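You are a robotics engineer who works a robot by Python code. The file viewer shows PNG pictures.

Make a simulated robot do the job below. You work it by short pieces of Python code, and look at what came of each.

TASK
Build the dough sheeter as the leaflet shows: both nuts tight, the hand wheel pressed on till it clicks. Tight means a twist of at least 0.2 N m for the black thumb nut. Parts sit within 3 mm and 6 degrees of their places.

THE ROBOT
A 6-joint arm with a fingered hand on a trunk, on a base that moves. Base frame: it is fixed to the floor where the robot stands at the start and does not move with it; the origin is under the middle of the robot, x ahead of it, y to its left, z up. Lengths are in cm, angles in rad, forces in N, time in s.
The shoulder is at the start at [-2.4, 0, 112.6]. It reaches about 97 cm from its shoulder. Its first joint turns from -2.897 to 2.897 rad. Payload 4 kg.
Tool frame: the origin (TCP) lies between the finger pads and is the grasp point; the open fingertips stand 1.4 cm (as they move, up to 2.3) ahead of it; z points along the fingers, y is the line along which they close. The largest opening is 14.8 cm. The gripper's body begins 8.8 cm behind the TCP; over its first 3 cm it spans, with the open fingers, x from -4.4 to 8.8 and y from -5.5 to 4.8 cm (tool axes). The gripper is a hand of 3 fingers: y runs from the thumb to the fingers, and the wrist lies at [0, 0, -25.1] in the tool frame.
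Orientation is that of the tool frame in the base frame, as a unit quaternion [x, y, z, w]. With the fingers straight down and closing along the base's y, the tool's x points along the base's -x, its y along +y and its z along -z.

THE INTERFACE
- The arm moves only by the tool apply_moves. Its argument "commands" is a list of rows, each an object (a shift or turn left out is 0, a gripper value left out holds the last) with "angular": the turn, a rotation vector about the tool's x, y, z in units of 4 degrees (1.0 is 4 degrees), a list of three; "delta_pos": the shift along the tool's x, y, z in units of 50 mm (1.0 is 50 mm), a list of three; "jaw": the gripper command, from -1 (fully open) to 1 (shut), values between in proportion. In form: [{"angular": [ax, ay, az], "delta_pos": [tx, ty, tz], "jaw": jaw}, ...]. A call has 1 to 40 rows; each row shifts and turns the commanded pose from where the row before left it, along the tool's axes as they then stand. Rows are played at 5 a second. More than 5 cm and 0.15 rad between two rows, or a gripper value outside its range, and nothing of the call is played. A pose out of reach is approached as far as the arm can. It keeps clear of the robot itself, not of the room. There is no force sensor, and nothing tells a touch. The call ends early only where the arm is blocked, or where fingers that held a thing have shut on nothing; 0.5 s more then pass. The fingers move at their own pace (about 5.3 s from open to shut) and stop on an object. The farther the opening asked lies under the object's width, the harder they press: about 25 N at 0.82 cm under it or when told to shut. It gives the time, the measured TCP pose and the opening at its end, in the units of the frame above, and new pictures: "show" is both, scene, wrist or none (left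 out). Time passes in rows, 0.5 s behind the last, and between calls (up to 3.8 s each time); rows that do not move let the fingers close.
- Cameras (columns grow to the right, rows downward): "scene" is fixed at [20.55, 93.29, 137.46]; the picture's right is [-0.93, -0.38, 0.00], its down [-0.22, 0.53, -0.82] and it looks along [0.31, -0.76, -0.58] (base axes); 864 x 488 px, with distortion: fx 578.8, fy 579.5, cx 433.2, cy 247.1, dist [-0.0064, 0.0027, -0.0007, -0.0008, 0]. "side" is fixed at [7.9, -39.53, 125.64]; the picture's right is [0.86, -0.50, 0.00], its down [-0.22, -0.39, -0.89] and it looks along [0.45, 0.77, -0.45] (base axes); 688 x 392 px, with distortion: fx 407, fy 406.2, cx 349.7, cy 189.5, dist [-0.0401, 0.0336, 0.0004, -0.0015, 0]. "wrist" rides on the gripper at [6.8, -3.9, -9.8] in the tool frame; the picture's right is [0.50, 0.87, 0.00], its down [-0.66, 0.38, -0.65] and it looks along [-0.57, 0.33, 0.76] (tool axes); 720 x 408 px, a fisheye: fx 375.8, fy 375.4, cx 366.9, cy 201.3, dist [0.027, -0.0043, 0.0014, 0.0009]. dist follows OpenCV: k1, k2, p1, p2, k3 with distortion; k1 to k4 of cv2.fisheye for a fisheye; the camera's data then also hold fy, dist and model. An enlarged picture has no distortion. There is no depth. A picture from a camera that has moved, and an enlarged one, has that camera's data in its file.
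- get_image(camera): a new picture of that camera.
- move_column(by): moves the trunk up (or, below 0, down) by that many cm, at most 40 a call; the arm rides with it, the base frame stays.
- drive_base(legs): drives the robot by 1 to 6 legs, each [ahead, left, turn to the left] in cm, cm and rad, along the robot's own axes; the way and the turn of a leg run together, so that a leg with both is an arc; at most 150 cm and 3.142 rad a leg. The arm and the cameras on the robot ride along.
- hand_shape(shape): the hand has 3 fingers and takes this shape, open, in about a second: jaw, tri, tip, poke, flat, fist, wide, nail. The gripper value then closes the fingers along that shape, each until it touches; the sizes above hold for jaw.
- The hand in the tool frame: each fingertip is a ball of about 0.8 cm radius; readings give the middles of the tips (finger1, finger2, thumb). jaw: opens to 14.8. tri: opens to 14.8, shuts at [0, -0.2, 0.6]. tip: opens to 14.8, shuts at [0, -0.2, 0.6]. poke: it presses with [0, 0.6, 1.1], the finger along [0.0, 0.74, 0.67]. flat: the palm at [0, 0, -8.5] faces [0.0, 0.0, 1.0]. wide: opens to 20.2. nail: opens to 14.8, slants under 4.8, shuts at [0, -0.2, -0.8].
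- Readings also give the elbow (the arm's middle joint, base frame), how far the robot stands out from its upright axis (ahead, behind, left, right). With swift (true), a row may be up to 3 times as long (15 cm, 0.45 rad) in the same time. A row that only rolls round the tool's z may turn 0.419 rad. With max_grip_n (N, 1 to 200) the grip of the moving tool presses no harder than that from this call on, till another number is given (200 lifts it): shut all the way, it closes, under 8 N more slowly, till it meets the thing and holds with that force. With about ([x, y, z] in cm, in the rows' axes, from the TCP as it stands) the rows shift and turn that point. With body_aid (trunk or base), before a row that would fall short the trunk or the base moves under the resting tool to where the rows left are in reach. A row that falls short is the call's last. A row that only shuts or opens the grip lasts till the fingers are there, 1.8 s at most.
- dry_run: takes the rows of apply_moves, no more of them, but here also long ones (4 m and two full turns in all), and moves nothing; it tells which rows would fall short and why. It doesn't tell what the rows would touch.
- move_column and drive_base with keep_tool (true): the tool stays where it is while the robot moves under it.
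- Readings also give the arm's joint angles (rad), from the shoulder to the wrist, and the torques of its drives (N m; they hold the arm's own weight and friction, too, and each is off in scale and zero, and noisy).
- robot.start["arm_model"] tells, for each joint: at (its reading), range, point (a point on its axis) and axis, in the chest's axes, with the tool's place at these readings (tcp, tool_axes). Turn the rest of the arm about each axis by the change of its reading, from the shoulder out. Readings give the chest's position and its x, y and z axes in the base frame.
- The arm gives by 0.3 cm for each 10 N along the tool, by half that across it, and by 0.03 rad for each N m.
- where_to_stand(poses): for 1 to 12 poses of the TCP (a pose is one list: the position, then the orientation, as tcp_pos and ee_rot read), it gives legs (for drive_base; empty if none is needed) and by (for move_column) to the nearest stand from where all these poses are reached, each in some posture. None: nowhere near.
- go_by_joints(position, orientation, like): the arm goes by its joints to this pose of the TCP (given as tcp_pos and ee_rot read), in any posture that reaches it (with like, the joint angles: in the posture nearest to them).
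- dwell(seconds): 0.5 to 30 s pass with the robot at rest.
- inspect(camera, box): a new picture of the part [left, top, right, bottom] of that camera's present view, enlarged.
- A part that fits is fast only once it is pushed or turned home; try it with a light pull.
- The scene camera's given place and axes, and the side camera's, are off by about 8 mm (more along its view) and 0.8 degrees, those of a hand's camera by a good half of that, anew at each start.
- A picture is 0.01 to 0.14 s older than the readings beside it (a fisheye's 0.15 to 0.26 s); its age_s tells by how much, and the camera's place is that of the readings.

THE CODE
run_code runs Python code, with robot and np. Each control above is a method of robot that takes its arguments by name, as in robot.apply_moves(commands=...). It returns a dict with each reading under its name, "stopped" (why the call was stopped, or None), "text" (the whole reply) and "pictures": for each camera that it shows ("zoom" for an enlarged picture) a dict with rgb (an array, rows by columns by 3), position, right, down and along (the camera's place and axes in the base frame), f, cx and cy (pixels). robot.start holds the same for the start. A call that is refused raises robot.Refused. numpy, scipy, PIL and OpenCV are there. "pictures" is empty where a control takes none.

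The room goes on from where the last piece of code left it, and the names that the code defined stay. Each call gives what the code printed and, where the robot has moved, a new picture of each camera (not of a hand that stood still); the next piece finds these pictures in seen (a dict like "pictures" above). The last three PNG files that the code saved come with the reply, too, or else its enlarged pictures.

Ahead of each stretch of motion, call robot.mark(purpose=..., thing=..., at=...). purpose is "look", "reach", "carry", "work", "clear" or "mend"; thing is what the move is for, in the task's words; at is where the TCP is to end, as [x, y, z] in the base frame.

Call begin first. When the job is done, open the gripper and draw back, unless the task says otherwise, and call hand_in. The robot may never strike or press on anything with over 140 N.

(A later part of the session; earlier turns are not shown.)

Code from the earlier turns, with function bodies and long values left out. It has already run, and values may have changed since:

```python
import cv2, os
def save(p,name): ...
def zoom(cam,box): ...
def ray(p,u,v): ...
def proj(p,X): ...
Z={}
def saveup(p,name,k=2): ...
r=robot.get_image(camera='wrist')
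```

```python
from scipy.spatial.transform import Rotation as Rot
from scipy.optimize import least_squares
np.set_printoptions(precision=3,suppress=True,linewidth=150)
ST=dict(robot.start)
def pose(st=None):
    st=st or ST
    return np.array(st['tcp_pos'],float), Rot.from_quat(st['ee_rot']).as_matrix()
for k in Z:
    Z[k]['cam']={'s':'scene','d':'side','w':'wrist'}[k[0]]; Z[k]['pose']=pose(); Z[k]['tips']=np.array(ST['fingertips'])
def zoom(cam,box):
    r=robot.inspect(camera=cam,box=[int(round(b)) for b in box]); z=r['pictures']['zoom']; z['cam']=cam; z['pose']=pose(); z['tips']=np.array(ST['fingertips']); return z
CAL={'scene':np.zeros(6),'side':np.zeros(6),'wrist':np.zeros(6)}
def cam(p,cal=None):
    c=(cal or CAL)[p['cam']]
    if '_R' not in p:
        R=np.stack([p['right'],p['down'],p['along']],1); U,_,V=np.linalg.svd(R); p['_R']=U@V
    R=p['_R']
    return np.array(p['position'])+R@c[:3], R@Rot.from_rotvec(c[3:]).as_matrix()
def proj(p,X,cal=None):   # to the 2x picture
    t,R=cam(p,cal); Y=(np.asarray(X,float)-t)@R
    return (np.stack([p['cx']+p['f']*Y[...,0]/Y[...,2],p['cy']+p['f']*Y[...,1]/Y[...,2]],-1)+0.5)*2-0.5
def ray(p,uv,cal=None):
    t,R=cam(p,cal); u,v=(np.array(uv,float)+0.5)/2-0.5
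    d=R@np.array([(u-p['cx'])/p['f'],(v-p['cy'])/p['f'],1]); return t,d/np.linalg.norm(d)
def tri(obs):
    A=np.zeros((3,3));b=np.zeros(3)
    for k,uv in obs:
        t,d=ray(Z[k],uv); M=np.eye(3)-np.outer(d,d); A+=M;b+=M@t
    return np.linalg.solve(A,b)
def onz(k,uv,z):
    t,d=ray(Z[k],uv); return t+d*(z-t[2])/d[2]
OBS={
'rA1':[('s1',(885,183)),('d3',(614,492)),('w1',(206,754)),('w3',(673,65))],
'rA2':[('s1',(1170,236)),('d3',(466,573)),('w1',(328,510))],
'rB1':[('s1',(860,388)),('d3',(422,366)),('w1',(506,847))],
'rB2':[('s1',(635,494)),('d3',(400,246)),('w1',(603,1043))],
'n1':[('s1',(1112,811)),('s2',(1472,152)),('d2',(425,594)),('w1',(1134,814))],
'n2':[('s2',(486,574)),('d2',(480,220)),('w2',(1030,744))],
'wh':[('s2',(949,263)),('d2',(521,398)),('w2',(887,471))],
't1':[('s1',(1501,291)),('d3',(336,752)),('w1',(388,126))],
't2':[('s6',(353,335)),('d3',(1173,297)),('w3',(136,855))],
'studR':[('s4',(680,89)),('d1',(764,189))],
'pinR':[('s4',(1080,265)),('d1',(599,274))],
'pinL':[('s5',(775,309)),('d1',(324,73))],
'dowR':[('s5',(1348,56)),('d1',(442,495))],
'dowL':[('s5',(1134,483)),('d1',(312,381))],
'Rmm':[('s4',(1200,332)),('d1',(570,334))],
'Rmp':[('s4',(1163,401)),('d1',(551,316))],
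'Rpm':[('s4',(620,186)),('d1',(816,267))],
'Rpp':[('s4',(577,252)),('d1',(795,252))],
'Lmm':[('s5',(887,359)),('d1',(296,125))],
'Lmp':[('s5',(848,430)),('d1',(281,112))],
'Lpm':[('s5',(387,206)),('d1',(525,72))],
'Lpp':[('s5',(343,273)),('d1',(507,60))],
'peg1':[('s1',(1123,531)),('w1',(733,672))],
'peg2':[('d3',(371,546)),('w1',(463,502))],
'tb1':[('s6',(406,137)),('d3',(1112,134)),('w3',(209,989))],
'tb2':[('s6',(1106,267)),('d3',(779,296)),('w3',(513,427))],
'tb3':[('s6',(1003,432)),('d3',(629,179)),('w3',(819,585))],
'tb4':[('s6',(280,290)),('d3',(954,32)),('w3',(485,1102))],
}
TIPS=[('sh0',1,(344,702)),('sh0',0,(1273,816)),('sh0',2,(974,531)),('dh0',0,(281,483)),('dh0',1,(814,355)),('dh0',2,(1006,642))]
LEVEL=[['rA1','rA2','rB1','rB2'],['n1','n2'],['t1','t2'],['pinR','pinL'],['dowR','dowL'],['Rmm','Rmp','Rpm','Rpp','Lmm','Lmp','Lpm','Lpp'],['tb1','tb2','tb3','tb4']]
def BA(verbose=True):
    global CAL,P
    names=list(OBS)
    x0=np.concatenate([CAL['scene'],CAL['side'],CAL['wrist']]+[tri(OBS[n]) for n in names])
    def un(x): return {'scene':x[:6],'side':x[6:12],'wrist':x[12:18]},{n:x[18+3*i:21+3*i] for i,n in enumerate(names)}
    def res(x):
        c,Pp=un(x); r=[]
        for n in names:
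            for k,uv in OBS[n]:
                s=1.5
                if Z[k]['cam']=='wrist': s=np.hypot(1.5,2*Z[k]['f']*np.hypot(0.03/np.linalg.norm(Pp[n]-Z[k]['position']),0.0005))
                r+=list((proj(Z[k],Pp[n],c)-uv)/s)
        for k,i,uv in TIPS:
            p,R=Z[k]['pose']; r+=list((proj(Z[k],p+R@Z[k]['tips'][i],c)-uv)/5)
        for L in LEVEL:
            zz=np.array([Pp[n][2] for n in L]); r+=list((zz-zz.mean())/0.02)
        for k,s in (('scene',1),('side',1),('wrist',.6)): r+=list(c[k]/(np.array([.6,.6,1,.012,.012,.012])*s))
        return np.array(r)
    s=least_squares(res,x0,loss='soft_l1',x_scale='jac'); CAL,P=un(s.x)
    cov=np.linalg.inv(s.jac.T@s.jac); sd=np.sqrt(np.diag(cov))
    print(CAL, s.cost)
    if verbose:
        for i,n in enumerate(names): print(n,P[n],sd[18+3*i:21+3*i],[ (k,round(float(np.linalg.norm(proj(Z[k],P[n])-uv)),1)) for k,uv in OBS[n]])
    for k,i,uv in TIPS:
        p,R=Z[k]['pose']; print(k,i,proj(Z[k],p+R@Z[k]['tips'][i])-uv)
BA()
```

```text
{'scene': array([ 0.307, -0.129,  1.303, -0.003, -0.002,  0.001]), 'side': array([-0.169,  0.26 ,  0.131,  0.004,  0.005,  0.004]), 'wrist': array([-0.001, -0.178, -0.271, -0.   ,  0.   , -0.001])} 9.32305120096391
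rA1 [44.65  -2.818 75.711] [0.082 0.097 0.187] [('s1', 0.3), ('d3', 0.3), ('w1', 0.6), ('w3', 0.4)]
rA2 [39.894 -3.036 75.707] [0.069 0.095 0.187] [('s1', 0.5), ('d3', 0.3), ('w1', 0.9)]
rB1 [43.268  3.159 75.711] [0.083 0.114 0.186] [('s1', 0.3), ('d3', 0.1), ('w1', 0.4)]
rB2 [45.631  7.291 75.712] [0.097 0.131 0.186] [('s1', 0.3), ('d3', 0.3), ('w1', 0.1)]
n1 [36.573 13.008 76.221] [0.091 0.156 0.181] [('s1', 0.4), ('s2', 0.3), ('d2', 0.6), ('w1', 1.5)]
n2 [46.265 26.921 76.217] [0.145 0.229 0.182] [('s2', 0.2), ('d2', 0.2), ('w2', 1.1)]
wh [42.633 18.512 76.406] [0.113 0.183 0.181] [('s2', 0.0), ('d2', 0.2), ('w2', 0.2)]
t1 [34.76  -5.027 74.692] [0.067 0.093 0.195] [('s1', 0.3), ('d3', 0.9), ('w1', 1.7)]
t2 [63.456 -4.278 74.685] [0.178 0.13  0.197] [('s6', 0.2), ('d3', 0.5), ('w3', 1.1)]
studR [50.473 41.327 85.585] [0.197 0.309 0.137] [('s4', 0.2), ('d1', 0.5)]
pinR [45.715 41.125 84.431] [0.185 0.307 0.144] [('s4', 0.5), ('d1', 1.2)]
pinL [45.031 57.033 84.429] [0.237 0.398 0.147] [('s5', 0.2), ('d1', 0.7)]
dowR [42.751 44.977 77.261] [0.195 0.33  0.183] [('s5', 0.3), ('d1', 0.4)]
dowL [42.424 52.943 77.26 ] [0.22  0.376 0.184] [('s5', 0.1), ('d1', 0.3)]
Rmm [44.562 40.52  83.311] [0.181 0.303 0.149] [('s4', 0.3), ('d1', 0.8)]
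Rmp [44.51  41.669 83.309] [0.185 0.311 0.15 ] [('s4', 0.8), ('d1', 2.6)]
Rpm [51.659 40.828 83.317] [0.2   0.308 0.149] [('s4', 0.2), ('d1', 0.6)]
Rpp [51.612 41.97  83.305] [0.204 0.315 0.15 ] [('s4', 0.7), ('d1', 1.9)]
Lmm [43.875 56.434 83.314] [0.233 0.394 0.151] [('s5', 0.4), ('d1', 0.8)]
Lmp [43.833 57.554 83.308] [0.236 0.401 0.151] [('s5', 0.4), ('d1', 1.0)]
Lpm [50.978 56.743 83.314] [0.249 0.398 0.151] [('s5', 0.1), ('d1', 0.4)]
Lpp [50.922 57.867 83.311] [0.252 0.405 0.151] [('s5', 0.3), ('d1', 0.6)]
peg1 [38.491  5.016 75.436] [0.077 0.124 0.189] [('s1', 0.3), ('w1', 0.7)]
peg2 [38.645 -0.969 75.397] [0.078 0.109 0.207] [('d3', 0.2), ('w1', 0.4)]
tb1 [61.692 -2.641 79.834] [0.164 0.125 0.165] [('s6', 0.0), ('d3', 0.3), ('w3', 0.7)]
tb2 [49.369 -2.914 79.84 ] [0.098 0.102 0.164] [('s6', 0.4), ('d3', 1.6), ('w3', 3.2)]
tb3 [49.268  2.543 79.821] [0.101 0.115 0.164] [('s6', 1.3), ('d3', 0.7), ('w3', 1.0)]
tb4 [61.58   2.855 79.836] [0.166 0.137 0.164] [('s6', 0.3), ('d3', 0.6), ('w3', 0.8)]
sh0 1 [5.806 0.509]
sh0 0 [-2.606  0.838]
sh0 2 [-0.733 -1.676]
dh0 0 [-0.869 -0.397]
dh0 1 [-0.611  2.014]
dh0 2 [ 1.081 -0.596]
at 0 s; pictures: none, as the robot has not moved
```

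```python
def T(*o):
    X=tri(list(o)); return X
def rect(name,pts):
    pts=np.array(pts); print(name,pts.mean(0),'sides',[round(float(np.linalg.norm(pts[i]-pts[(i+1)%4])),3) for i in range(4)],'yaw',[round(float(np.degrees(np.arctan2(*(pts[(i+1)%4]-pts[i])[1::-1]))),1) for i in range(4)],'z',pts[:,2])
rect('blue2',[T(('w1',(746,533)),('s1',(1331,313)),('d3',(206,393))),T(('w1',(573,638)),('s1',(1180,227)),('d3',(337,389))),T(('w1',(619,729)),('s1',(1097,266)),('d3',(328,337))),T(('w1',(787,629)),('s1',(1246,354)),('d3',(201,340)))])
rect('blue1',[T(('w3',(1002,641)),('s1',(448,254)),('d3',(535,146))),T(('w3',(850,739)),('s1',(298,178)),('d3',(645,133))),T(('w3',(912,809)),('s1',(218,223)),('d3',(623,93))),T(('w3',(1060,713)),('s1',(370,301)),('d3',(514,104)))])
rect('brass1',[T(('w3',(1416,622)),('s1',(503,606)),('d2',(748,457))),T(('w3',(1236,669)),('s1',(402,499)),('d2',(871,466))),T(('w3',(1255,755)),('s1',(292,531)),('d2',(876,422))),T(('w3',(1431,708)),('s1',(394,642)),('d2',(755,412)))])
rect('brass2',[T(('s2',(1242,649)),('d2',(189,311))),T(('s2',(1117,598)),('d2',(258,299))),T(('s2',(998,735)),('d2',(228,246))),T(('s2',(1129,789)),('d2',(165,257)))])
zt=74.69
print('blue bottom',onz('s1',(1228,558),zt),onz('s1',(1077,470),zt),onz('s1',(1305,518),zt))
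print('brass2 pts',[onz('s2',uv,77.3) for uv in [(998,735),(1013,741),(1113,783),(1129,789),(1049,704),(1143,741),(1131,631),(1205,662)]])
# frame local
FR=dict(c=np.mean([P[k] for k in LEVEL[5]],0),yaw=np.radians(2.45))
Rz=lambda a:Rot.from_euler('z',a).as_matrix()
def onplane(k,uv,p0,n):
    t,d=ray(Z[k],uv); return t+d*((np.array(p0)-t)@n)/(d@n)
def loc(X): return (X-FR['c'])@Rz(FR['yaw'])
for k in LEVEL[5]+['studR','pinR','pinL','dowR','dowL']: print(k,loc(P[k]))
ny=Rz(FR['yaw'])[:,1]
for uv in [(577,252),(757,296),(773,317),(802,701),(983,749),(962,367),(976,356),(1163,401),(1181,910),(626,759)]: print(uv,loc(onplane('s4',uv,P['Rpp'],ny)))
print('rollers')
print('wood -y end',T(('d2',(1042,459)),('w3',(1018,803))))
print('steel -y end',T(('d2',(1279,421)),('w3',(752,1003))),'step',T(('d2',(1240,393)),('w3',(815,1028))))
for z in (76.7,76.8):
  print(z,'wood',onz('s3',(713,946),z),onz('s3',(780,850),z),onz('d2',(988,418),z),onz('d2',(1042,459),z))
  print(z,'steel',onz('s3',(281,840),z),onz('s3',(355,746),z),onz('d2',(1171,344),z),onz('d2',(1240,393),z),onz('d2',(1279,421),z))
```

```text
blue2 [37.992  2.705 78.582] sides [3.163, 1.814, 3.141, 1.817] yaw [-28.6, 61.8, 151.3, -118.9] z [78.57  78.58  78.597 78.581]
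blue1 [50.991  6.41  78.566] sides [3.135, 1.842, 3.151, 1.822] yaw [-21.8, 68.3, 158.6, -111.2] z [78.545 78.578 78.58  78.56 ]
brass1 [47.739 12.362 77.071] sides [3.119, 1.878, 3.144, 1.864] yaw [-41.4, 48.8, 138.9, -130.4] z [77.051 77.087 77.091 77.054]
brass2 [37.5   26.958 77.134] sides [1.904, 3.065, 1.865, 3.007] yaw [-12.6, 78.9, 169.1, -101.8] z [77.209 77.172 77.063 77.091]
blue bottom [37.008  4.051 74.69 ] [39.811  2.603 74.69 ] [36.166  2.542 74.69 ]
brass2 pts [array([38.653, 28.518, 77.3  ]), array([38.442, 28.553, 77.3  ]), array([37.035, 28.821, 77.3  ]), array([36.815, 28.851, 77.3  ]), array([38.235, 27.716, 77.3  ]), array([36.918, 27.931, 77.3  ]), array([37.688, 25.979, 77.3  ]), array([36.629, 26.194, 77.3  ])]
Rmm [-3.55  -8.534 -0.   ]
Rmp [-3.553 -7.384 -0.002]
Rpm [ 3.554 -8.53   0.006]
Rpp [ 3.556 -7.386 -0.006]
Lmm [-3.556  7.395  0.003]
Lmp [-3.551  8.515 -0.003]
Lpm [3.554 7.4   0.003]
Lpp [ 3.546  8.525 -0.   ]
studR [ 2.39  -7.981  2.274]
pinR [-2.372 -7.979  1.12 ]
pinL [-2.376  7.944  1.118]
dowR [-5.169 -4.003 -6.05 ]
dowL [-5.155  3.969 -6.051]
(577, 252) [ 3.552 -7.386 -0.014]
(757, 296) [ 1.327 -7.386  0.015]
(773, 317) [ 1.147 -7.386 -0.248]
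(802, 701) [ 1.144 -7.386 -6.36 ]
(983, 749) [-1.155 -7.386 -6.34 ]
(962, 367) [-1.149 -7.386 -0.274]
(976, 356) [-1.327 -7.386 -0.05 ]
(1163, 401) [-3.558 -7.386 -0.01 ]
(1181, 910) [-3.586 -7.386 -8.155]
(626, 759) [ 3.55  -7.386 -8.197]
rollers
wood -y end [52.77   9.16  76.571]
steel -y end [59.358  7.384 76.436] step [59.205  8.736 76.553]
76.7 wood [52.267 27.589 76.7  ] [52.268 25.391 76.7  ] [52.563 11.135 76.7  ] [52.649  9.032 76.7  ]
76.7 steel [58.684 27.777 76.7  ] [58.69  25.541 76.7  ] [58.998 11.248 76.7  ] [59.052  8.59  76.7  ] [59.072  7.133 76.7  ]
76.8 wood [52.215 27.696 76.8  ] [52.215 25.502 76.8  ] [52.47  11.031 76.8  ] [52.557  8.933 76.8  ]
76.8 steel [58.621 27.884 76.8  ] [58.627 25.652 76.8  ] [58.893 11.144 76.8  ] [58.947  8.491 76.8  ] [58.967  7.038 76.8  ]
at 0 s; pictures: none, as the robot has not moved
```

```python
from scipy.spatial.transform import Slerp
R0=Rot.from_quat([0,1,0,0]).as_matrix()
def Rd(deg): return Rz(np.radians(deg))@R0
def Q(R): return [float(v) for v in Rot.from_matrix(R).as_quat()]
AM=robot.start['arm_model']
def fk(q,st=None,shift=np.zeros(3)):
    st=st or ST
    R=np.eye(3);t=np.zeros(3);pts=[]
    for i in range(7):
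        a=np.array(AM['axis'][i]);p=np.array(AM['point'][i]); pts.append(R@p+t)
        Ri=Rot.from_rotvec(a*(q[i]-AM['at'][i])).as_matrix(); t=R@(p-Ri@p)+t; R=R@Ri
    C=np.array(st['chest axes']).T; c=np.array(st['chest position'])+shift
    return C@(R@np.array(AM['tcp'])+t)+c, C@R@np.array(AM['tool_axes']).T, np.array(pts)@C.T+c
def ik(p,R,q0=None,shift=np.zeros(3)):
    q0=np.array(q0 if q0 is not None else ST['joint angles'],float)
    def f(q):
        a,b,_=fk(q,shift=shift); return np.r_[a-p,30*Rot.from_matrix(b.T@R).as_rotvec(),1e-3*(q-q0)]
    s=least_squares(f,q0); return s.x,np.linalg.norm(s.fun[:6])
sh=np.array([0,24.,0])
for nm,p,psi in [('br2',[38,27,76.3],-101),('br1',[47.4,12,76.3],-221),('L',[47.4,57,79],-177.5),('Lhi',[50,57.3,92],2),('R',[48,41,79],2),('steel',[59,18,77],-90),('tab',[55.5,-4,80],0),('bl2',[38,2,78],-208)]:
    q0=np.array(ST['joint angles']); q0[6]=-1.583-np.radians(psi); print(nm,*ik(np.array(p),Rd(psi),q0,sh))
print(robot.where_to_stand(poses=[[50,57.3,92]+Q(Rd(0)),[47.4,57,78]+Q(Rd(-177)),[55.5,-4,80]+Q(Rd(0)),[60,18,77]+Q(Rd(-90))])['text'])
save(zoom('side',[0,130,330,392]),'a.png'); save(zoom('scene',[480,250,864,488]),'b.png')
```

```text
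br2 [-0.07   0.714 -0.     2.113 -0.05   0.184  0.31 ] 7.353225242259661e-08
br1 [ 0.233  0.836 -0.     1.73   0.07   0.448  1.992] 4.464749515614045e-08
L [-0.577  0.943  0.     1.382 -0.11   0.709  2.184] 7.937451674449251e-08
Lhi [-0.573  0.775 -0.     1.283 -0.086  0.974 -0.988] 8.562125845928746e-08
R [-0.319  0.808  0.     1.673 -0.081  0.536 -1.22 ] 5.5828812976303505e-08
steel [ 0.097  1.006 -0.     1.261  0.019  0.744 -0.111] 7.022329948411574e-08
tab [ 0.448  1.027 -0.     1.132  0.075  0.865 -2.064] 1.0157906475926026e-07
bl2 [ 0.49   0.741 -0.     1.938  0.181  0.351  1.403] 1.1402124977981424e-07
legs: [[15.0, 15.0, 0.0]]
by: 0.0
at 0 s; pictures: scene, wrist, side, a.png, b.png
```

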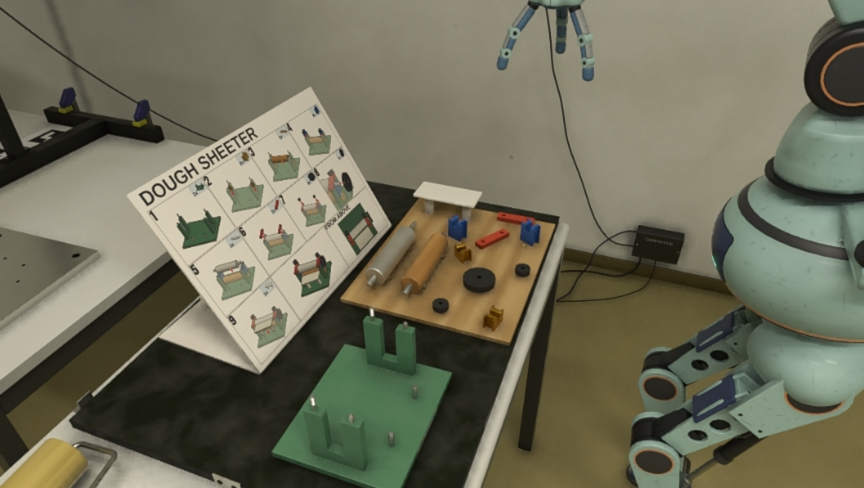

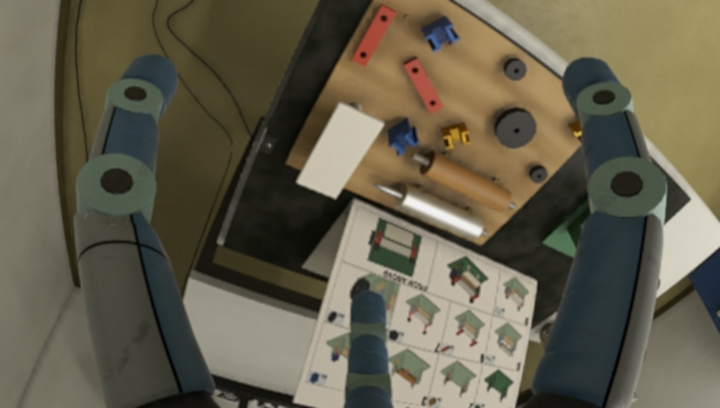

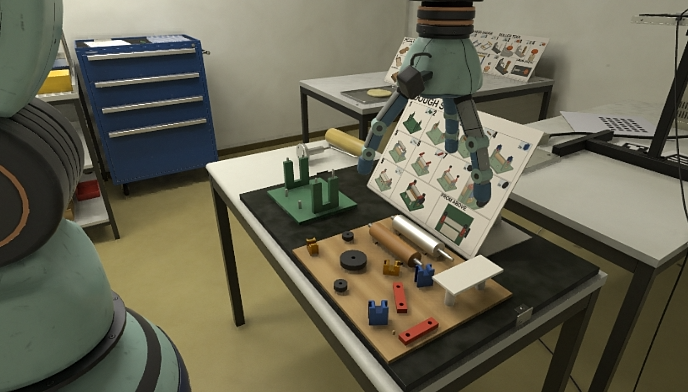

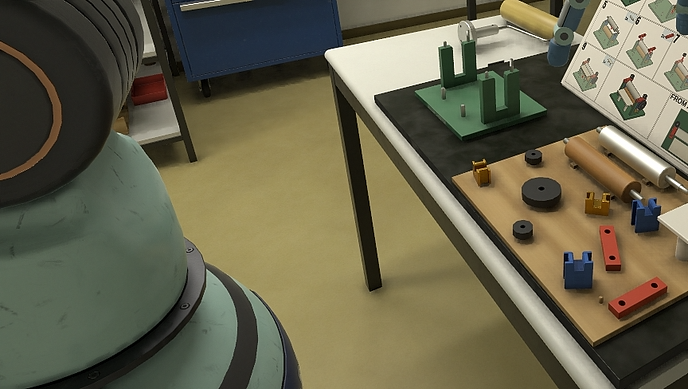

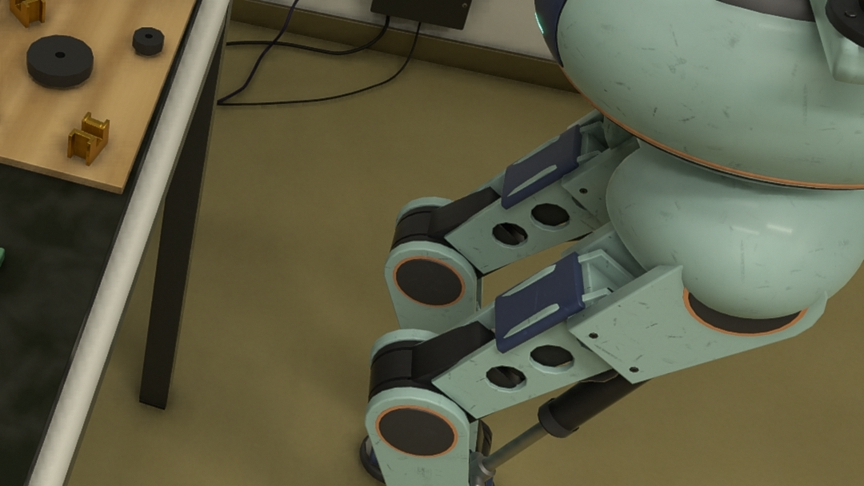

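```python
def upd(r,quiet=False):
    for k,v in r.items():
        if k not in('pictures',): ST[k]=v
    if not quiet: status()
    return r
def yawof(R): 
    M=R@R0.T; return np.degrees(np.arctan2(M[1,0],M[0,0]))
def status():
    p,R=pose(); print('t',ST['clock'],'stopped',ST['stopped'],'tcp',p,'yaw %.2f'%yawof(R),'zaxis',R[:,2],'open',ST['opening'],'\n tips',ST['fingertips'],'\n q',ST['joint angles'],'tau',ST['joint torques'],'chest',ST['chest position'])
robot.mark(purpose='reach',thing='brass bearing block',at=[39.5,18.8,106.4])
r=upd(robot.drive_base(legs=[[0,24,0]])); print(r['text'])
```

```text
t 2.6 stopped None tcp [ 39.54  18.78 106.37] yaw -0.11 zaxis [ 0.002 -0.002 -1.   ] open 14.79 
 tips [[7.08, 4.12, 0.59], [-7.02, 4.1, 0.62], [0.02, -8.19, 0.57]] 
 q [0.131, 0.091, 0.0, 1.965, 0.021, 0.955, -1.712] tau [-0.03, -12.53, 0.1, -6.92, -0.06, 0.04, -0.01] chest [-5.34, 24.17, 112.95]
clock: 2.6
tcp_pos: [39.54, 18.78, 106.37]
ee_rot: [0.001, 1.0, -0.001, 0.001]
opening: 14.79
shape: jaw
fingertips: [[7.08, 4.12, 0.59], [-7.02, 4.1, 0.62], [0.02, -8.19, 0.57]]
joint angles: [0.131, 0.091, 0.0, 1.965, 0.021, 0.955, -1.712]
joint torques: [-0.03, -12.53, 0.1, -6.92, -0.06, 0.04, -0.01]
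elbow: [9.15, 22.89, 148.15]
trunk travel left (down, up): [-27.6, 4.1]
robot x, y, heading: [-0.03, 24.18, -0.002]
stands out: [47.9, 27.7, 36.8, 26.0]
chest position: [-5.34, 24.17, 112.95]
chest axes: [[0.9913, -0.0033, -0.1314], [0.0031, 1.0, -0.001], [0.1314, 0.0006, 0.9913]]
at 3 s; pictures: scene, wrist, side
```

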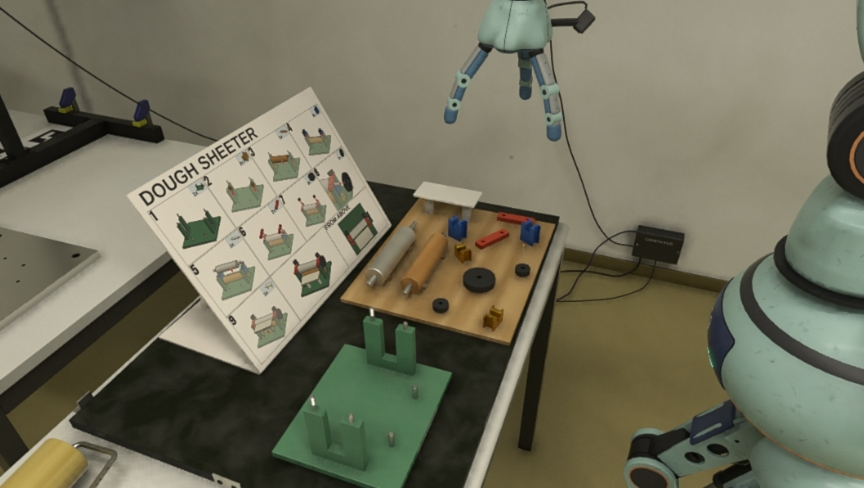

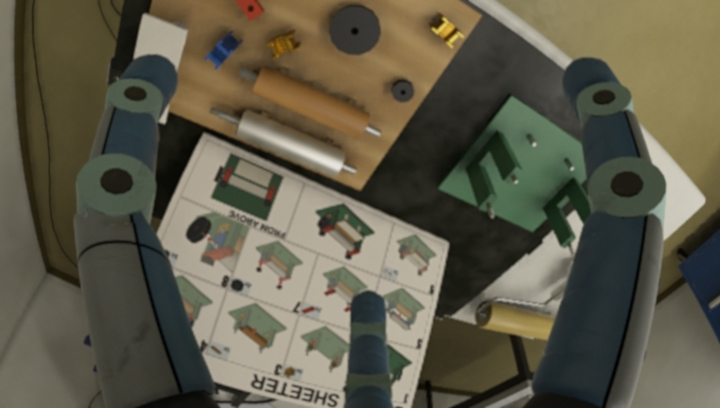

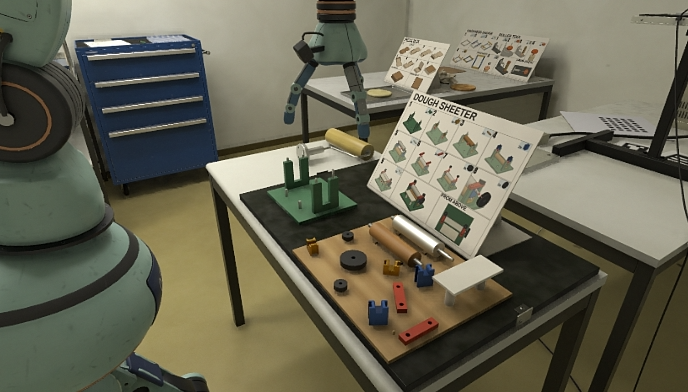

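```python
Z['w4']=zoom('wrist',[310,0,490,180]); Z['w5']=zoom('wrist',[435,95,595,255]); Z['w6']=zoom('wrist',[180,0,370,190])
def show(*ks):
    for k,n in zip(ks,'abc'): saveup(Z[k],n+'.png')
show('w4','w5','w6')
```

```text
at 3 s; pictures: a.png, b.png, c.png
```

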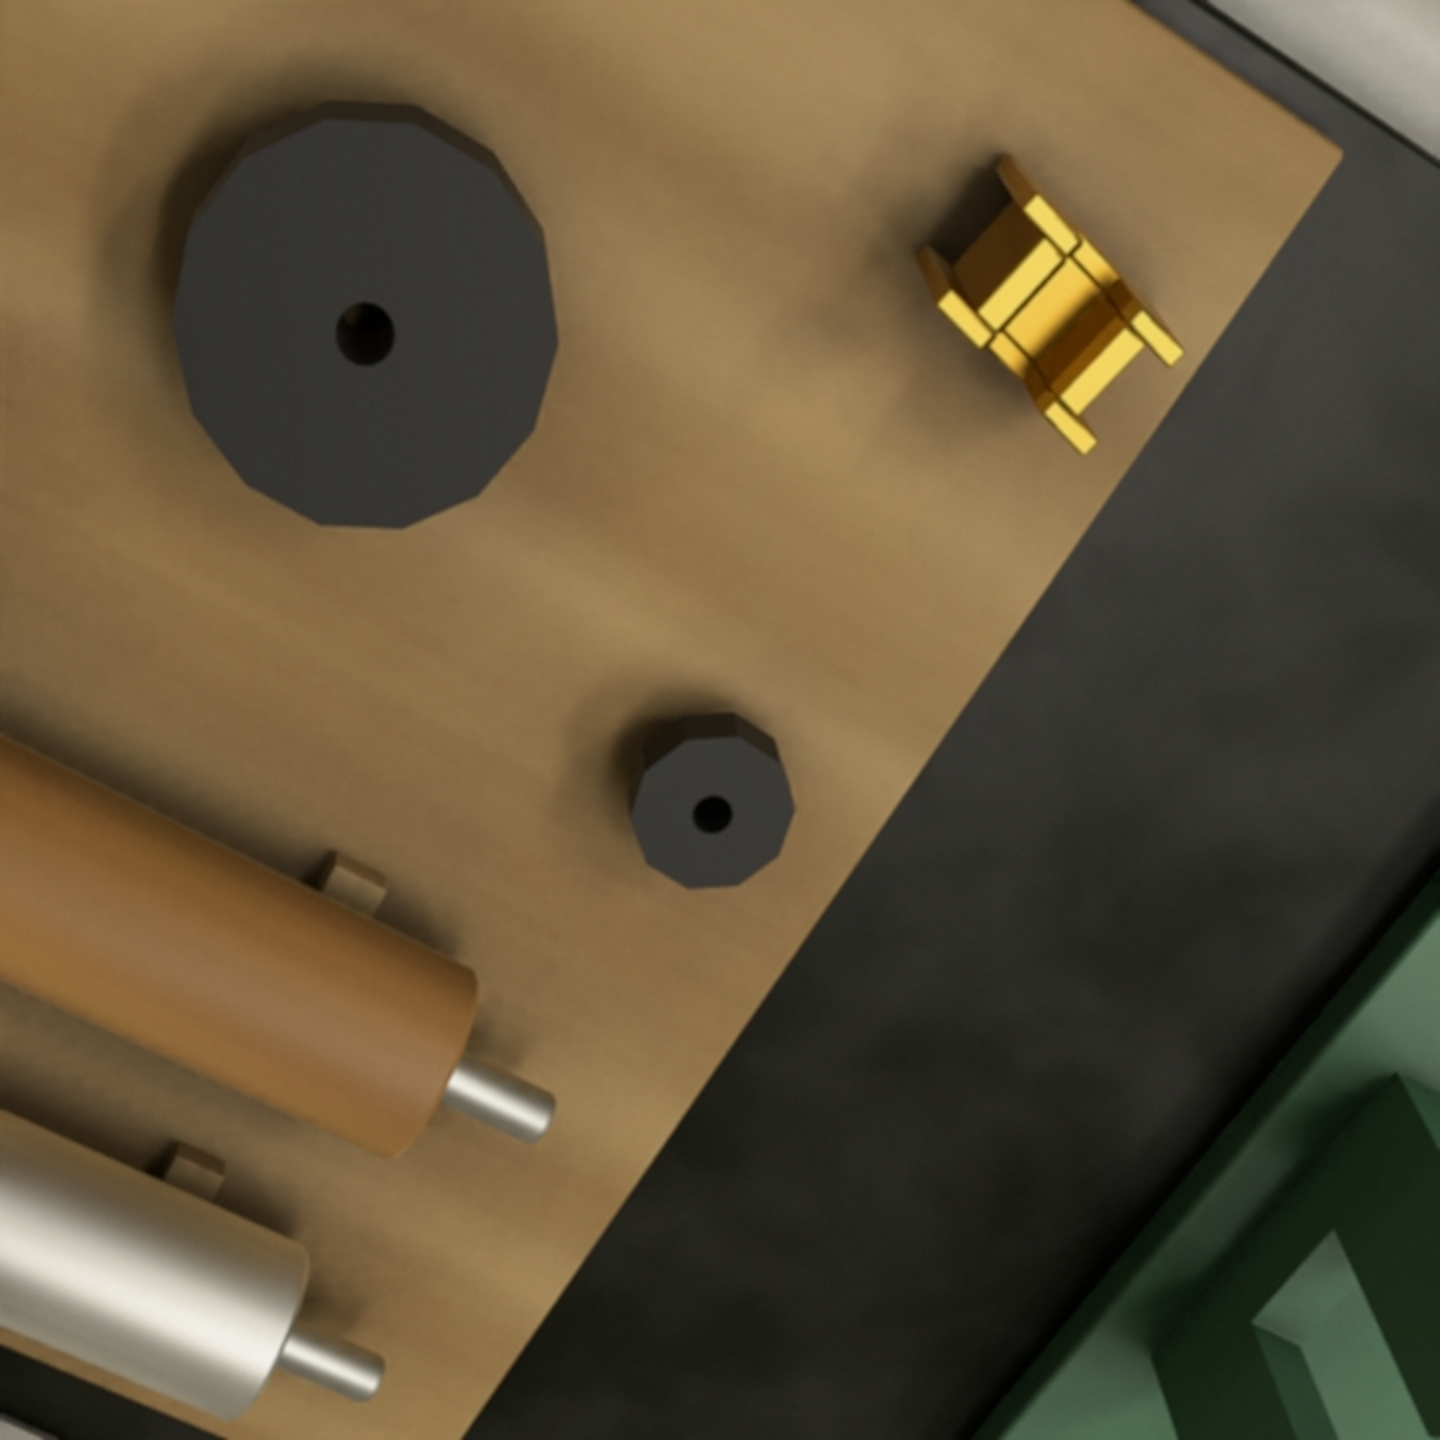

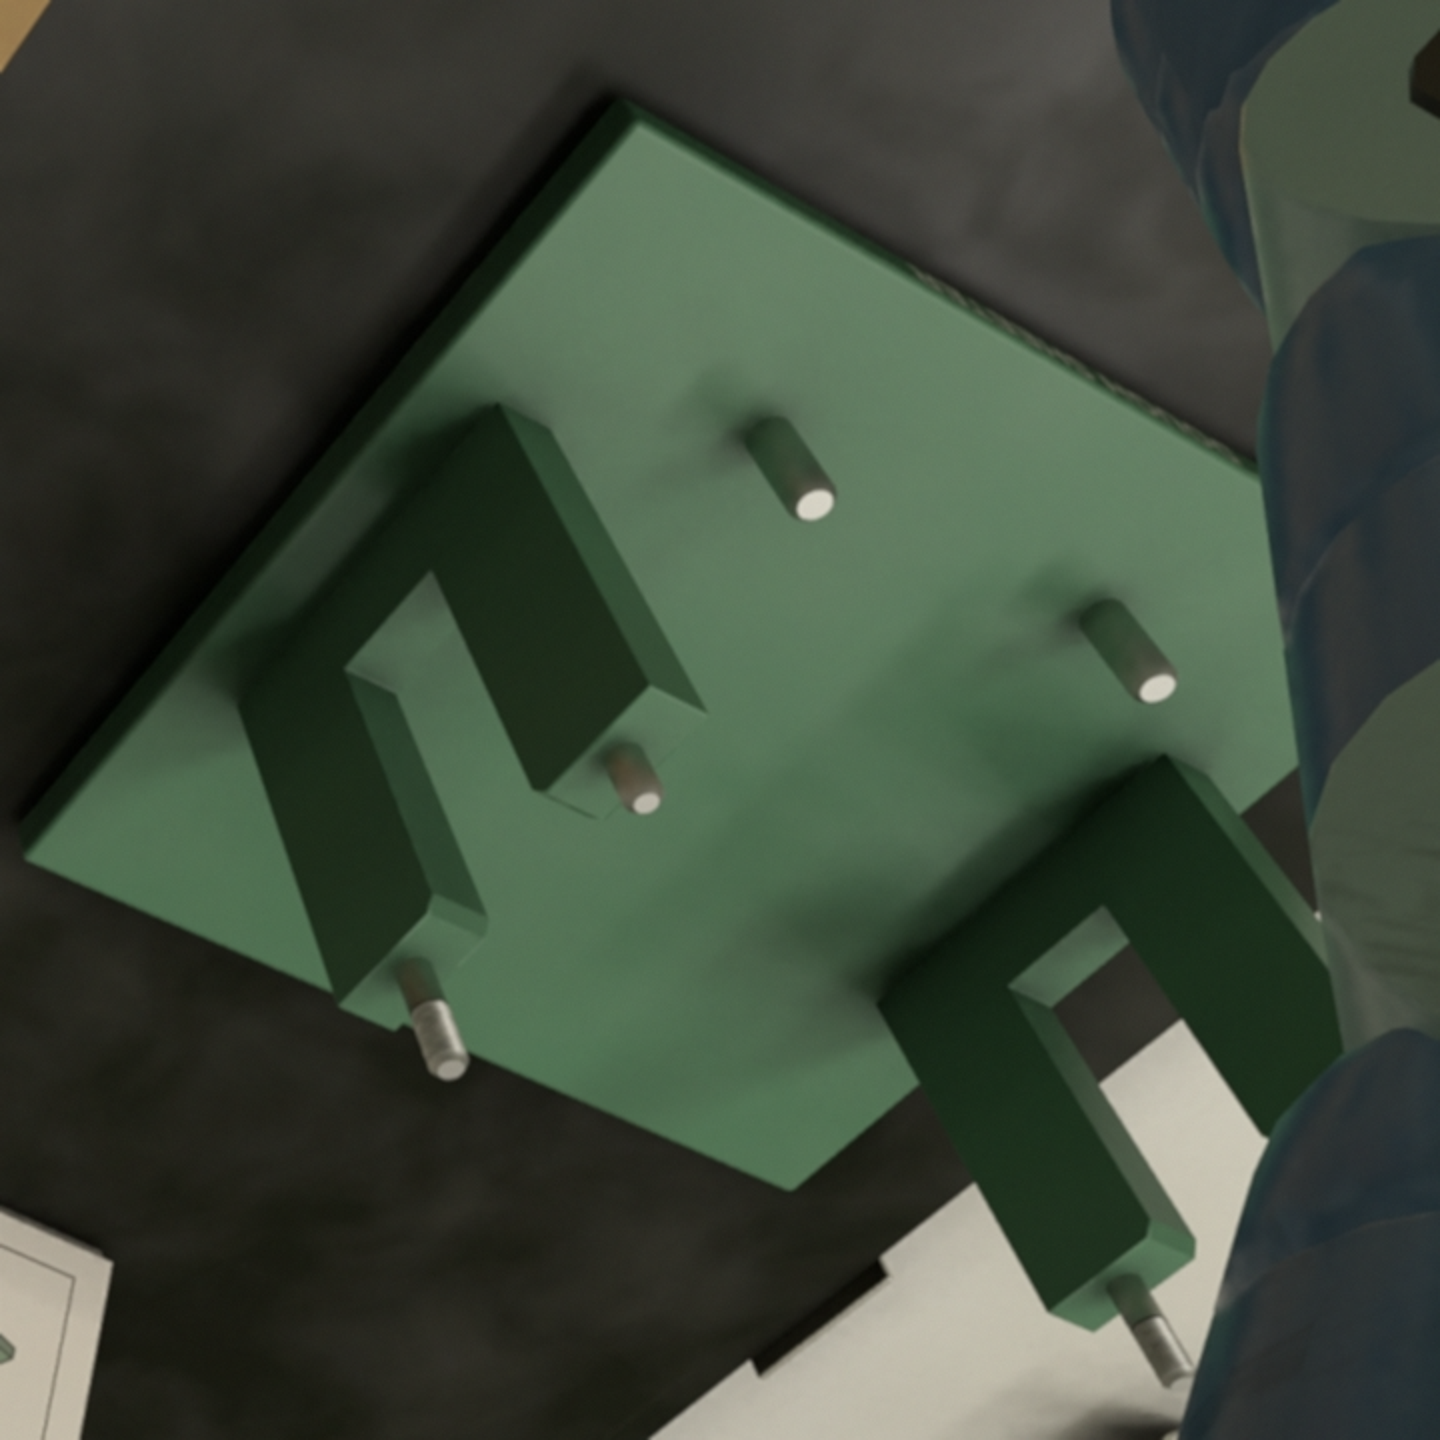

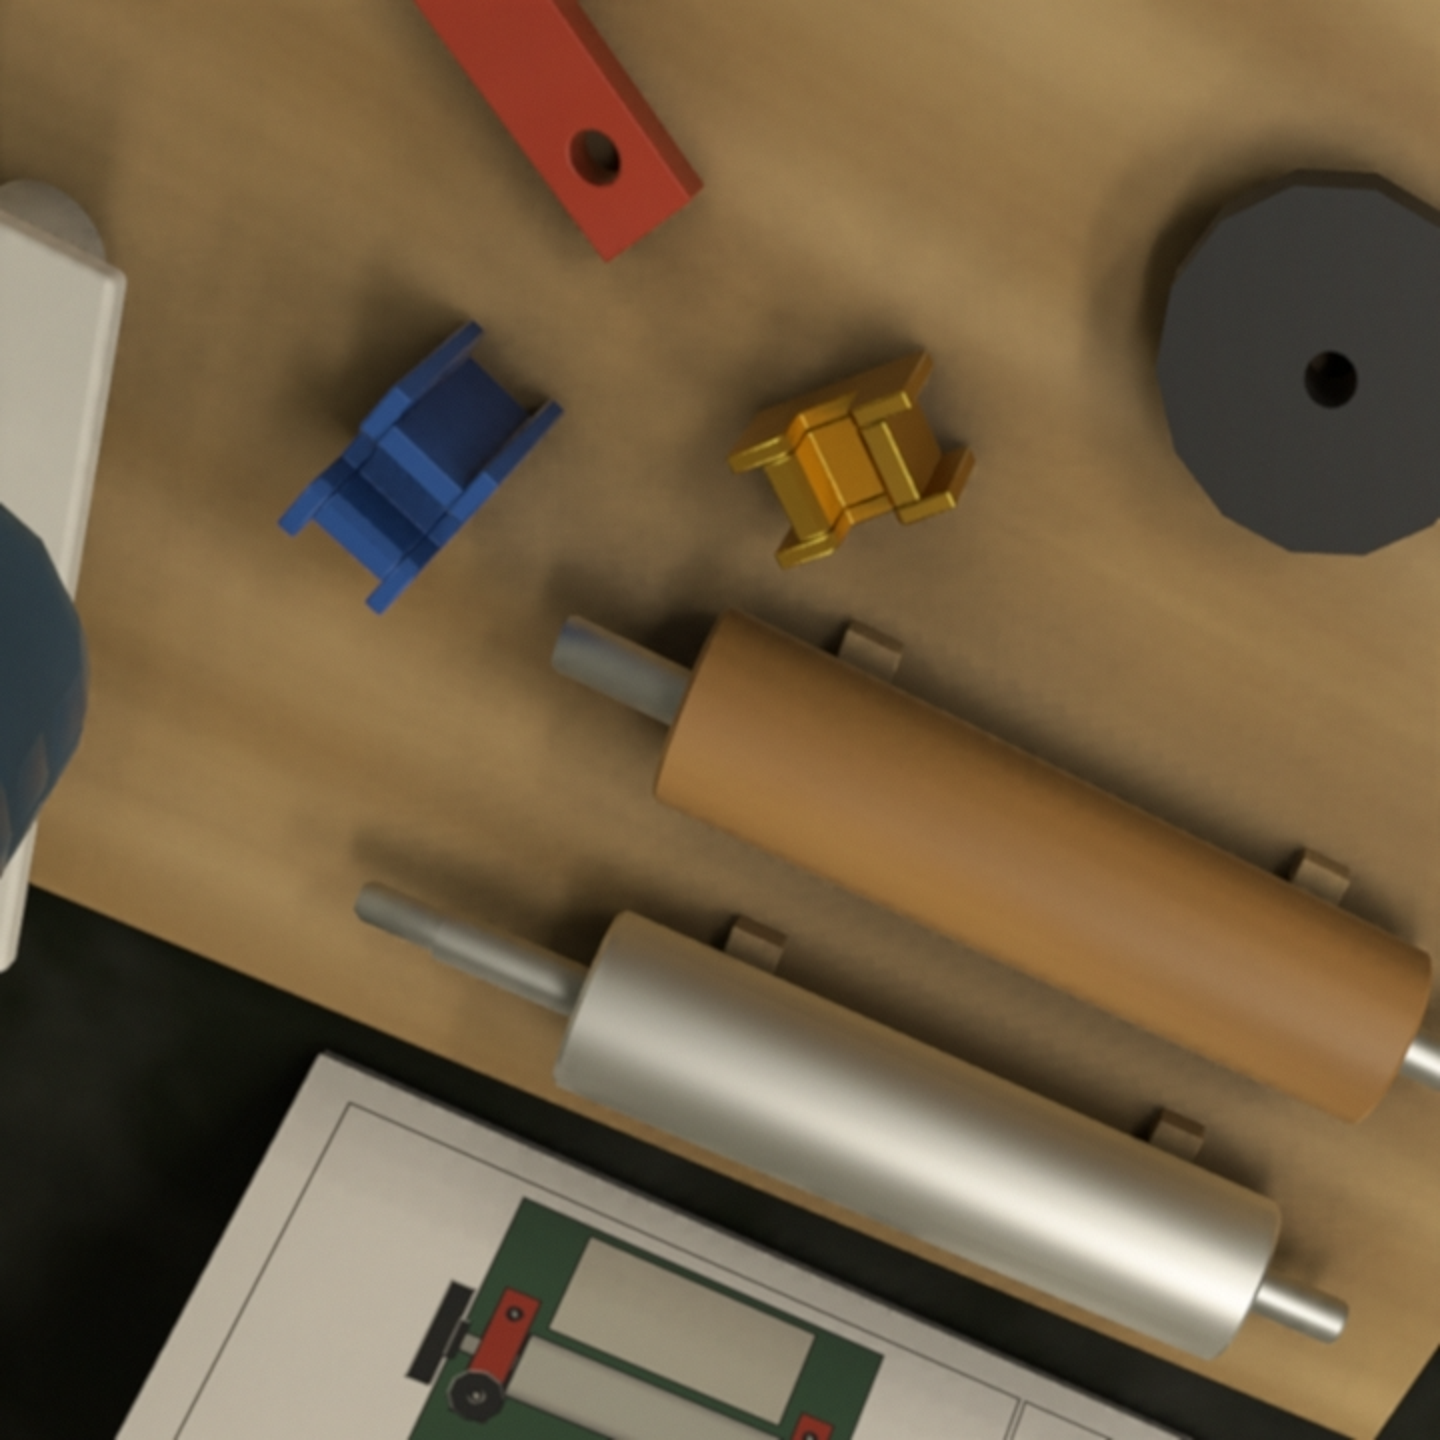

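```python
PE={}
def pid(p): return tuple(p['pose'][0])
def tpose(p,pe=None):
    e=(PE if pe is None else pe).get(pid(p),np.zeros(6)); t,R=p['pose']
    return t+e[:3],Rot.from_rotvec(e[3:]).as_matrix()@R
def cam(p,cal=None):
    cal=cal or CAL; c=cal[p['cam']]
    if '_R' not in p:
        R=np.stack([p['right'],p['down'],p['along']],1); U,_,V=np.linalg.svd(R); p['_R']=U@V
    R=p['_R']; t=np.array(p['position'])+R@c[:3]; R=R@cv2.Rodrigues(np.array(c[3:]))[0]
    if p['cam']=='wrist':
        e=cal.get('pe',PE).get(pid(p))
        if e is not None:
            E=cv2.Rodrigues(np.array(e[3:]))[0]; t=p['pose'][0]+e[:3]+E@(t-p['pose'][0]); R=E@R
    return t,R
def BA(verbose=True):
    global CAL,P,PE
    names=list(OBS); pids=sorted({pid(Z[k]) for n in names for k,_ in OBS[n] if Z[k]['cam']=='wrist'}|{pid(Z[t[0]]) for t in TIPS})
    o=18+6*len(pids)
    x0=np.concatenate([CAL['scene'],CAL['side'],CAL['wrist']]+[PE.get(k,np.zeros(6)) for k in pids]+[tri(OBS[n]) for n in names])
    def un(x): return {'scene':x[:6],'side':x[6:12],'wrist':x[12:18],'pe':{k:x[18+6*i:24+6*i] for i,k in enumerate(pids)}},{n:x[o+3*i:o+3+3*i] for i,n in enumerate(names)}
    byk={}
    for n in names:
        for k,uv in OBS[n]: byk.setdefault(k,[]).append((n,uv))
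    def res(x):
        c,Pp=un(x); r=[]
        for k,L in byk.items(): r+=list(((proj(Z[k],np.array([Pp[n] for n,_ in L]),c)-np.array([uv for _,uv in L]))/1.2).ravel())
        for k,i,uv in TIPS:
            p,R=tpose(Z[k],c['pe']); r+=list((proj(Z[k],p+R@Z[k]['tips'][i],c)-uv)/6)
        for L in LEVEL:
            zz=np.array([Pp[n][2] for n in L]); r+=list((zz-zz.mean())/0.02)
        for k,s in (('scene',1),('side',1),('wrist',.6)): r+=list(c[k]/(np.array([.6,.6,1,.012,.012,.012])*s))
        for k in pids: r+=list(c['pe'][k]/np.array([.03]*3+[.0012]*3))
        return np.array(r)
    s=least_squares(res,x0,loss='soft_l1',f_scale=1.5,x_scale='jac',max_nfev=30); CAL,P=un(s.x); PE=CAL.pop('pe')
    cov=np.linalg.inv(s.jac.T@s.jac); sd=np.sqrt(np.diag(cov))
    print(CAL, s.cost)
    for k,v in PE.items(): print(np.array(k),v[:3],v[3:]*1000)
    if verbose:
        for i,n in enumerate(names): print(n,P[n],sd[o+3*i:o+3+3*i],[ (k,round(float(np.linalg.norm(proj(Z[k],P[n])-uv)),1)) for k,uv in OBS[n]])
def add(k,**kw):
    for n,uv in kw.items(): OBS.setdefault(n,[]).append((k,uv))
add('w4',wh=(365,334),n2=(712,814)); add('w6',rB2=(595,157),wh=(1331,379))
add('w5',dowR=(814,504),dowL=(1157,687),pinR=(645,802),studR=(450,1069),studL=(1176,1378),Rmm=(650,684),Rmp=(708,714),Rpm=(338,1005),Lpm=(1048,1311))
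add('s5',studL=(425,144))
BA()
for k in ('w1','w4'):
    p,R=Z[k]['pose']; print((Z[k]['position']-p)@R, Rot.from_matrix(R.T@Z[k]['_R']).as_rotvec())
```

```text
{'scene': array([ 0.345,  0.323, -0.421, -0.004, -0.005, -0.001]), 'side': array([-0.192,  0.315, -0.658,  0.005,  0.002,  0.003]), 'wrist': array([-0.   , -0.211, -0.467, -0.002,  0.002, -0.003])} 23.401962830131076
[ 39.5   -5.21 106.36] [-0.007  0.017 -0.002] [0.381 0.614 0.745]
[ 39.54  18.78 106.37] [ 0.009 -0.016  0.003] [-0.317 -0.795 -0.499]
rA1 [44.75  -2.689 75.216] [0.082 0.103 0.101] [('s1', 0.2), ('d3', 0.4), ('w1', 0.4), ('w3', 0.1)]
rA2 [39.919 -2.929 75.21 ] [0.079 0.102 0.101] [('s1', 0.7), ('d3', 0.2), ('w1', 0.6)]
rB1 [43.321  3.377 75.218] [0.082 0.104 0.1  ] [('s1', 0.4), ('d3', 0.1), ('w1', 0.3)]
rB2 [45.71   7.59  75.221] [0.084 0.106 0.1  ] [('s1', 0.5), ('d3', 0.3), ('w1', 0.2), ('w6', 0.3)]
n1 [36.48  13.365 75.75 ] [0.085 0.11  0.1  ] [('s1', 0.4), ('s2', 0.4), ('d2', 0.8), ('w1', 1.0)]
n2 [46.28  27.522 75.743] [0.105 0.128 0.102] [('s2', 0.6), ('d2', 0.5), ('w2', 0.4), ('w4', 0.6)]
wh [42.619 18.976 75.937] [0.091 0.114 0.101] [('s2', 0.1), ('d2', 0.2), ('w2', 0.4), ('w4', 0.4), ('w6', 0.5)]
t1 [34.702 -4.978 74.175] [0.08  0.103 0.105] [('s1', 0.6), ('d3', 1.4), ('w1', 1.0)]
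t2 [63.873 -4.1   74.166] [0.114 0.118 0.107] [('s6', 0.2), ('d3', 0.7), ('w3', 0.6)]
studR [50.509 42.186 85.295] [0.127 0.156 0.087] [('s4', 0.4), ('d1', 1.1), ('w5', 1.3)]
pinR [45.671 41.952 84.108] [0.124 0.154 0.089] [('s4', 0.5), ('d1', 1.3), ('w5', 0.0)]
pinL [44.921 58.115 84.107] [0.155 0.191 0.093] [('s5', 0.3), ('d1', 0.6)]
dowR [42.645 45.872 76.826] [0.133 0.164 0.104] [('s5', 0.2), ('d1', 0.5), ('w5', 0.5)]
dowL [42.278 53.962 76.823] [0.148 0.184 0.105] [('s5', 0.3), ('d1', 0.3), ('w5', 0.5)]
Rmm [44.494 41.34  82.971] [0.123 0.152 0.091] [('s4', 0.8), ('d1', 0.7), ('w5', 0.6)]
Rmp [44.448 42.498 82.965] [0.124 0.155 0.091] [('s4', 1.0), ('d1', 2.5), ('w5', 0.2)]
Rpm [51.719 41.67  82.973] [0.128 0.156 0.091] [('s4', 0.2), ('d1', 0.8), ('w5', 0.2)]
Rpp [51.668 42.832 82.959] [0.131 0.16  0.092] [('s4', 0.7), ('d1', 1.6)]
Lmm [43.748 57.504 82.973] [0.153 0.19  0.095] [('s5', 0.4), ('d1', 0.8)]
Lmp [43.702 58.64  82.964] [0.155 0.192 0.095] [('s5', 0.5), ('d1', 1.0)]
Lpm [50.976 57.836 82.964] [0.157 0.194 0.094] [('s5', 0.2), ('d1', 0.9), ('w5', 0.8)]
Lpp [50.912 58.987 82.968] [0.16  0.196 0.095] [('s5', 0.2), ('d1', 0.6)]
peg1 [38.464  5.244 74.939] [0.081 0.106 0.102] [('s1', 0.5), ('w1', 0.6)]
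peg2 [38.639 -0.838 74.901] [0.082 0.105 0.121] [('d3', 0.4), ('w1', 0.3)]
tb1 [62.077 -2.455 79.405] [0.106 0.115 0.094] [('s6', 0.2), ('d3', 0.5), ('w3', 0.5)]
tb2 [49.531 -2.771 79.412] [0.086 0.105 0.092] [('s6', 1.2), ('d3', 2.0), ('w3', 2.8)]
tb3 [49.427  2.769 79.39 ] [0.085 0.105 0.092] [('s6', 1.2), ('d3', 0.5), ('w3', 0.5)]
tb4 [61.943  3.133 79.411] [0.105 0.116 0.093] [('s6', 0.3), ('d3', 0.8), ('w3', 0.7)]
studL [49.799 58.275 85.197] [0.156 0.195 0.092] [('w5', 0.2), ('s5', 0.1)]
[ 6.65 -3.94 -9.82] [-0.646 -0.374  1.   ]
[ 6.663 -3.843 -9.886] [-0.644 -0.371  1.002]
at 3 s; pictures: none, as the robot has not moved
```

```python
b2=np.array([onz('w4',uv,76.64) for uv in [(1036,194),(1184,353),(1085,456),(937,302)]]); rect('brass2',b2)
CMD=dict(p=pose()[0],R=pose()[1],o=14.8)
def jaw(o): return float(np.clip(1-2*o/14.8,-1,1))
def mkrows(poses,start=None):
    p,R=start or (CMD['p'],CMD['R']); rows=[]
    for q,S,o in poses:
        row={'delta_pos':[float(v) for v in R.T@(q-p)/5],'angular':[float(v) for v in Rot.from_matrix(R.T@S).as_rotvec()/np.radians(4)]}
        if o is not None: row['jaw']=jaw(o)
        rows.append(row); p,R=q,S
    return rows
def plan(wps,v=3.5,w=0.135,o=None,oat=0.0,blend=0.8,ramp=2.0,hold=0):
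    """wps: list of (pos,R[,speed]); corners are rounded; v cm a row, w rad a row"""
    ps=[CMD['p']]+[np.array(a[0],float) for a in wps]; Rs=[CMD['R']]
    for a in wps: Rs.append(Rs[-1] if a[1] is None else a[1])
    ts=[0]
    for i,a in enumerate(wps):
        vv=a[2] if len(a)>2 else v
        ts.append(ts[-1]+max(np.linalg.norm(ps[i+1]-ps[i])/vv,Rot.from_matrix(Rs[i].T@Rs[i+1]).magnitude()/w,1e-3))
    Tt=ts[-1]; ramp=min(ramp,Tt); N=int(np.ceil(Tt+ramp-1e-6)); 
    vel=np.minimum(1,np.minimum(np.arange(N)+.5,N-np.arange(N)-.5)/max(ramp,1e-3)); s=np.cumsum(vel)/vel.sum()*Tt
    sl=Slerp(ts,Rot.from_matrix(np.array(Rs))); ps=np.array(ps); out=[]
    for i,t in enumerate(s):
        t=min(t,Tt); b=min(blend,t,Tt-t); tt=np.clip(np.linspace(t-b,t+b,9),0,Tt)
        q=np.array([np.interp(tt,ts,ps[:,j]).mean() for j in range(3)])
        out.append((q,sl(tt).mean().as_matrix(),o if (o is not None and i>=oat*N) else None))
    out+= [(out[-1][0],out[-1][1],None)]*hold
    return out
def play(poses,quiet=False,**kw):
    for i in range(0,len(poses),40):
        ch=poses[i:i+40]
        r=robot.apply_moves(commands=mkrows(ch),**kw); upd(r,True)
        CMD['p'],CMD['R']=ch[-1][0],ch[-1][1]
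        if r['stopped']: print('STOPPED',r['text']); CMD['p'],CMD['R']=pose(); break
    p,R=pose()
    if not quiet: status(); print(' rows',len(poses),'err',p-CMD['p'],np.degrees(Rot.from_matrix(R@CMD['R'].T).as_rotvec()))
    return r
def mark(a,b,c): robot.mark(purpose=a,thing=b,at=[round(float(x),2) for x in c])
c=b2.mean(0); psi=-101.0
g=c+0.5*Rd(psi)[:,1]; g[2]=81.0
mark('reach','brass bearing block',g)
r=play(plan([(g+[0,0,4],Rd(psi)),(g,None,2.0)],o=4.8))
```

```text
brass2 [37.389 27.48  76.64 ] sides [3.186, 1.858, 3.215, 1.835] yaw [79.7, -10.0, -100.7, 169.1] z [76.64 76.64 76.64 76.64]
t 6.5 stopped None tcp [38.05 27.44 80.95] yaw -101.20 zaxis [-0.001 -0.006 -1.   ] open 4.68 
 tips [[2.65, 1.63, 0.6], [-2.7, 1.59, 0.59], [0.07, -3.28, 0.61]] 
 q [-0.087, 0.588, 0.0, 2.147, -0.052, 0.278, 0.33] tau [-0.36, -17.91, 0.11, -3.04, 0.0, -0.02, -0.09] chest [-5.42, 23.9, 113.1]
 rows 18 err [ 0.171  0.056 -0.05 ] [-0.322  0.031 -0.196]
at 7 s; pictures: scene, wrist, side
```

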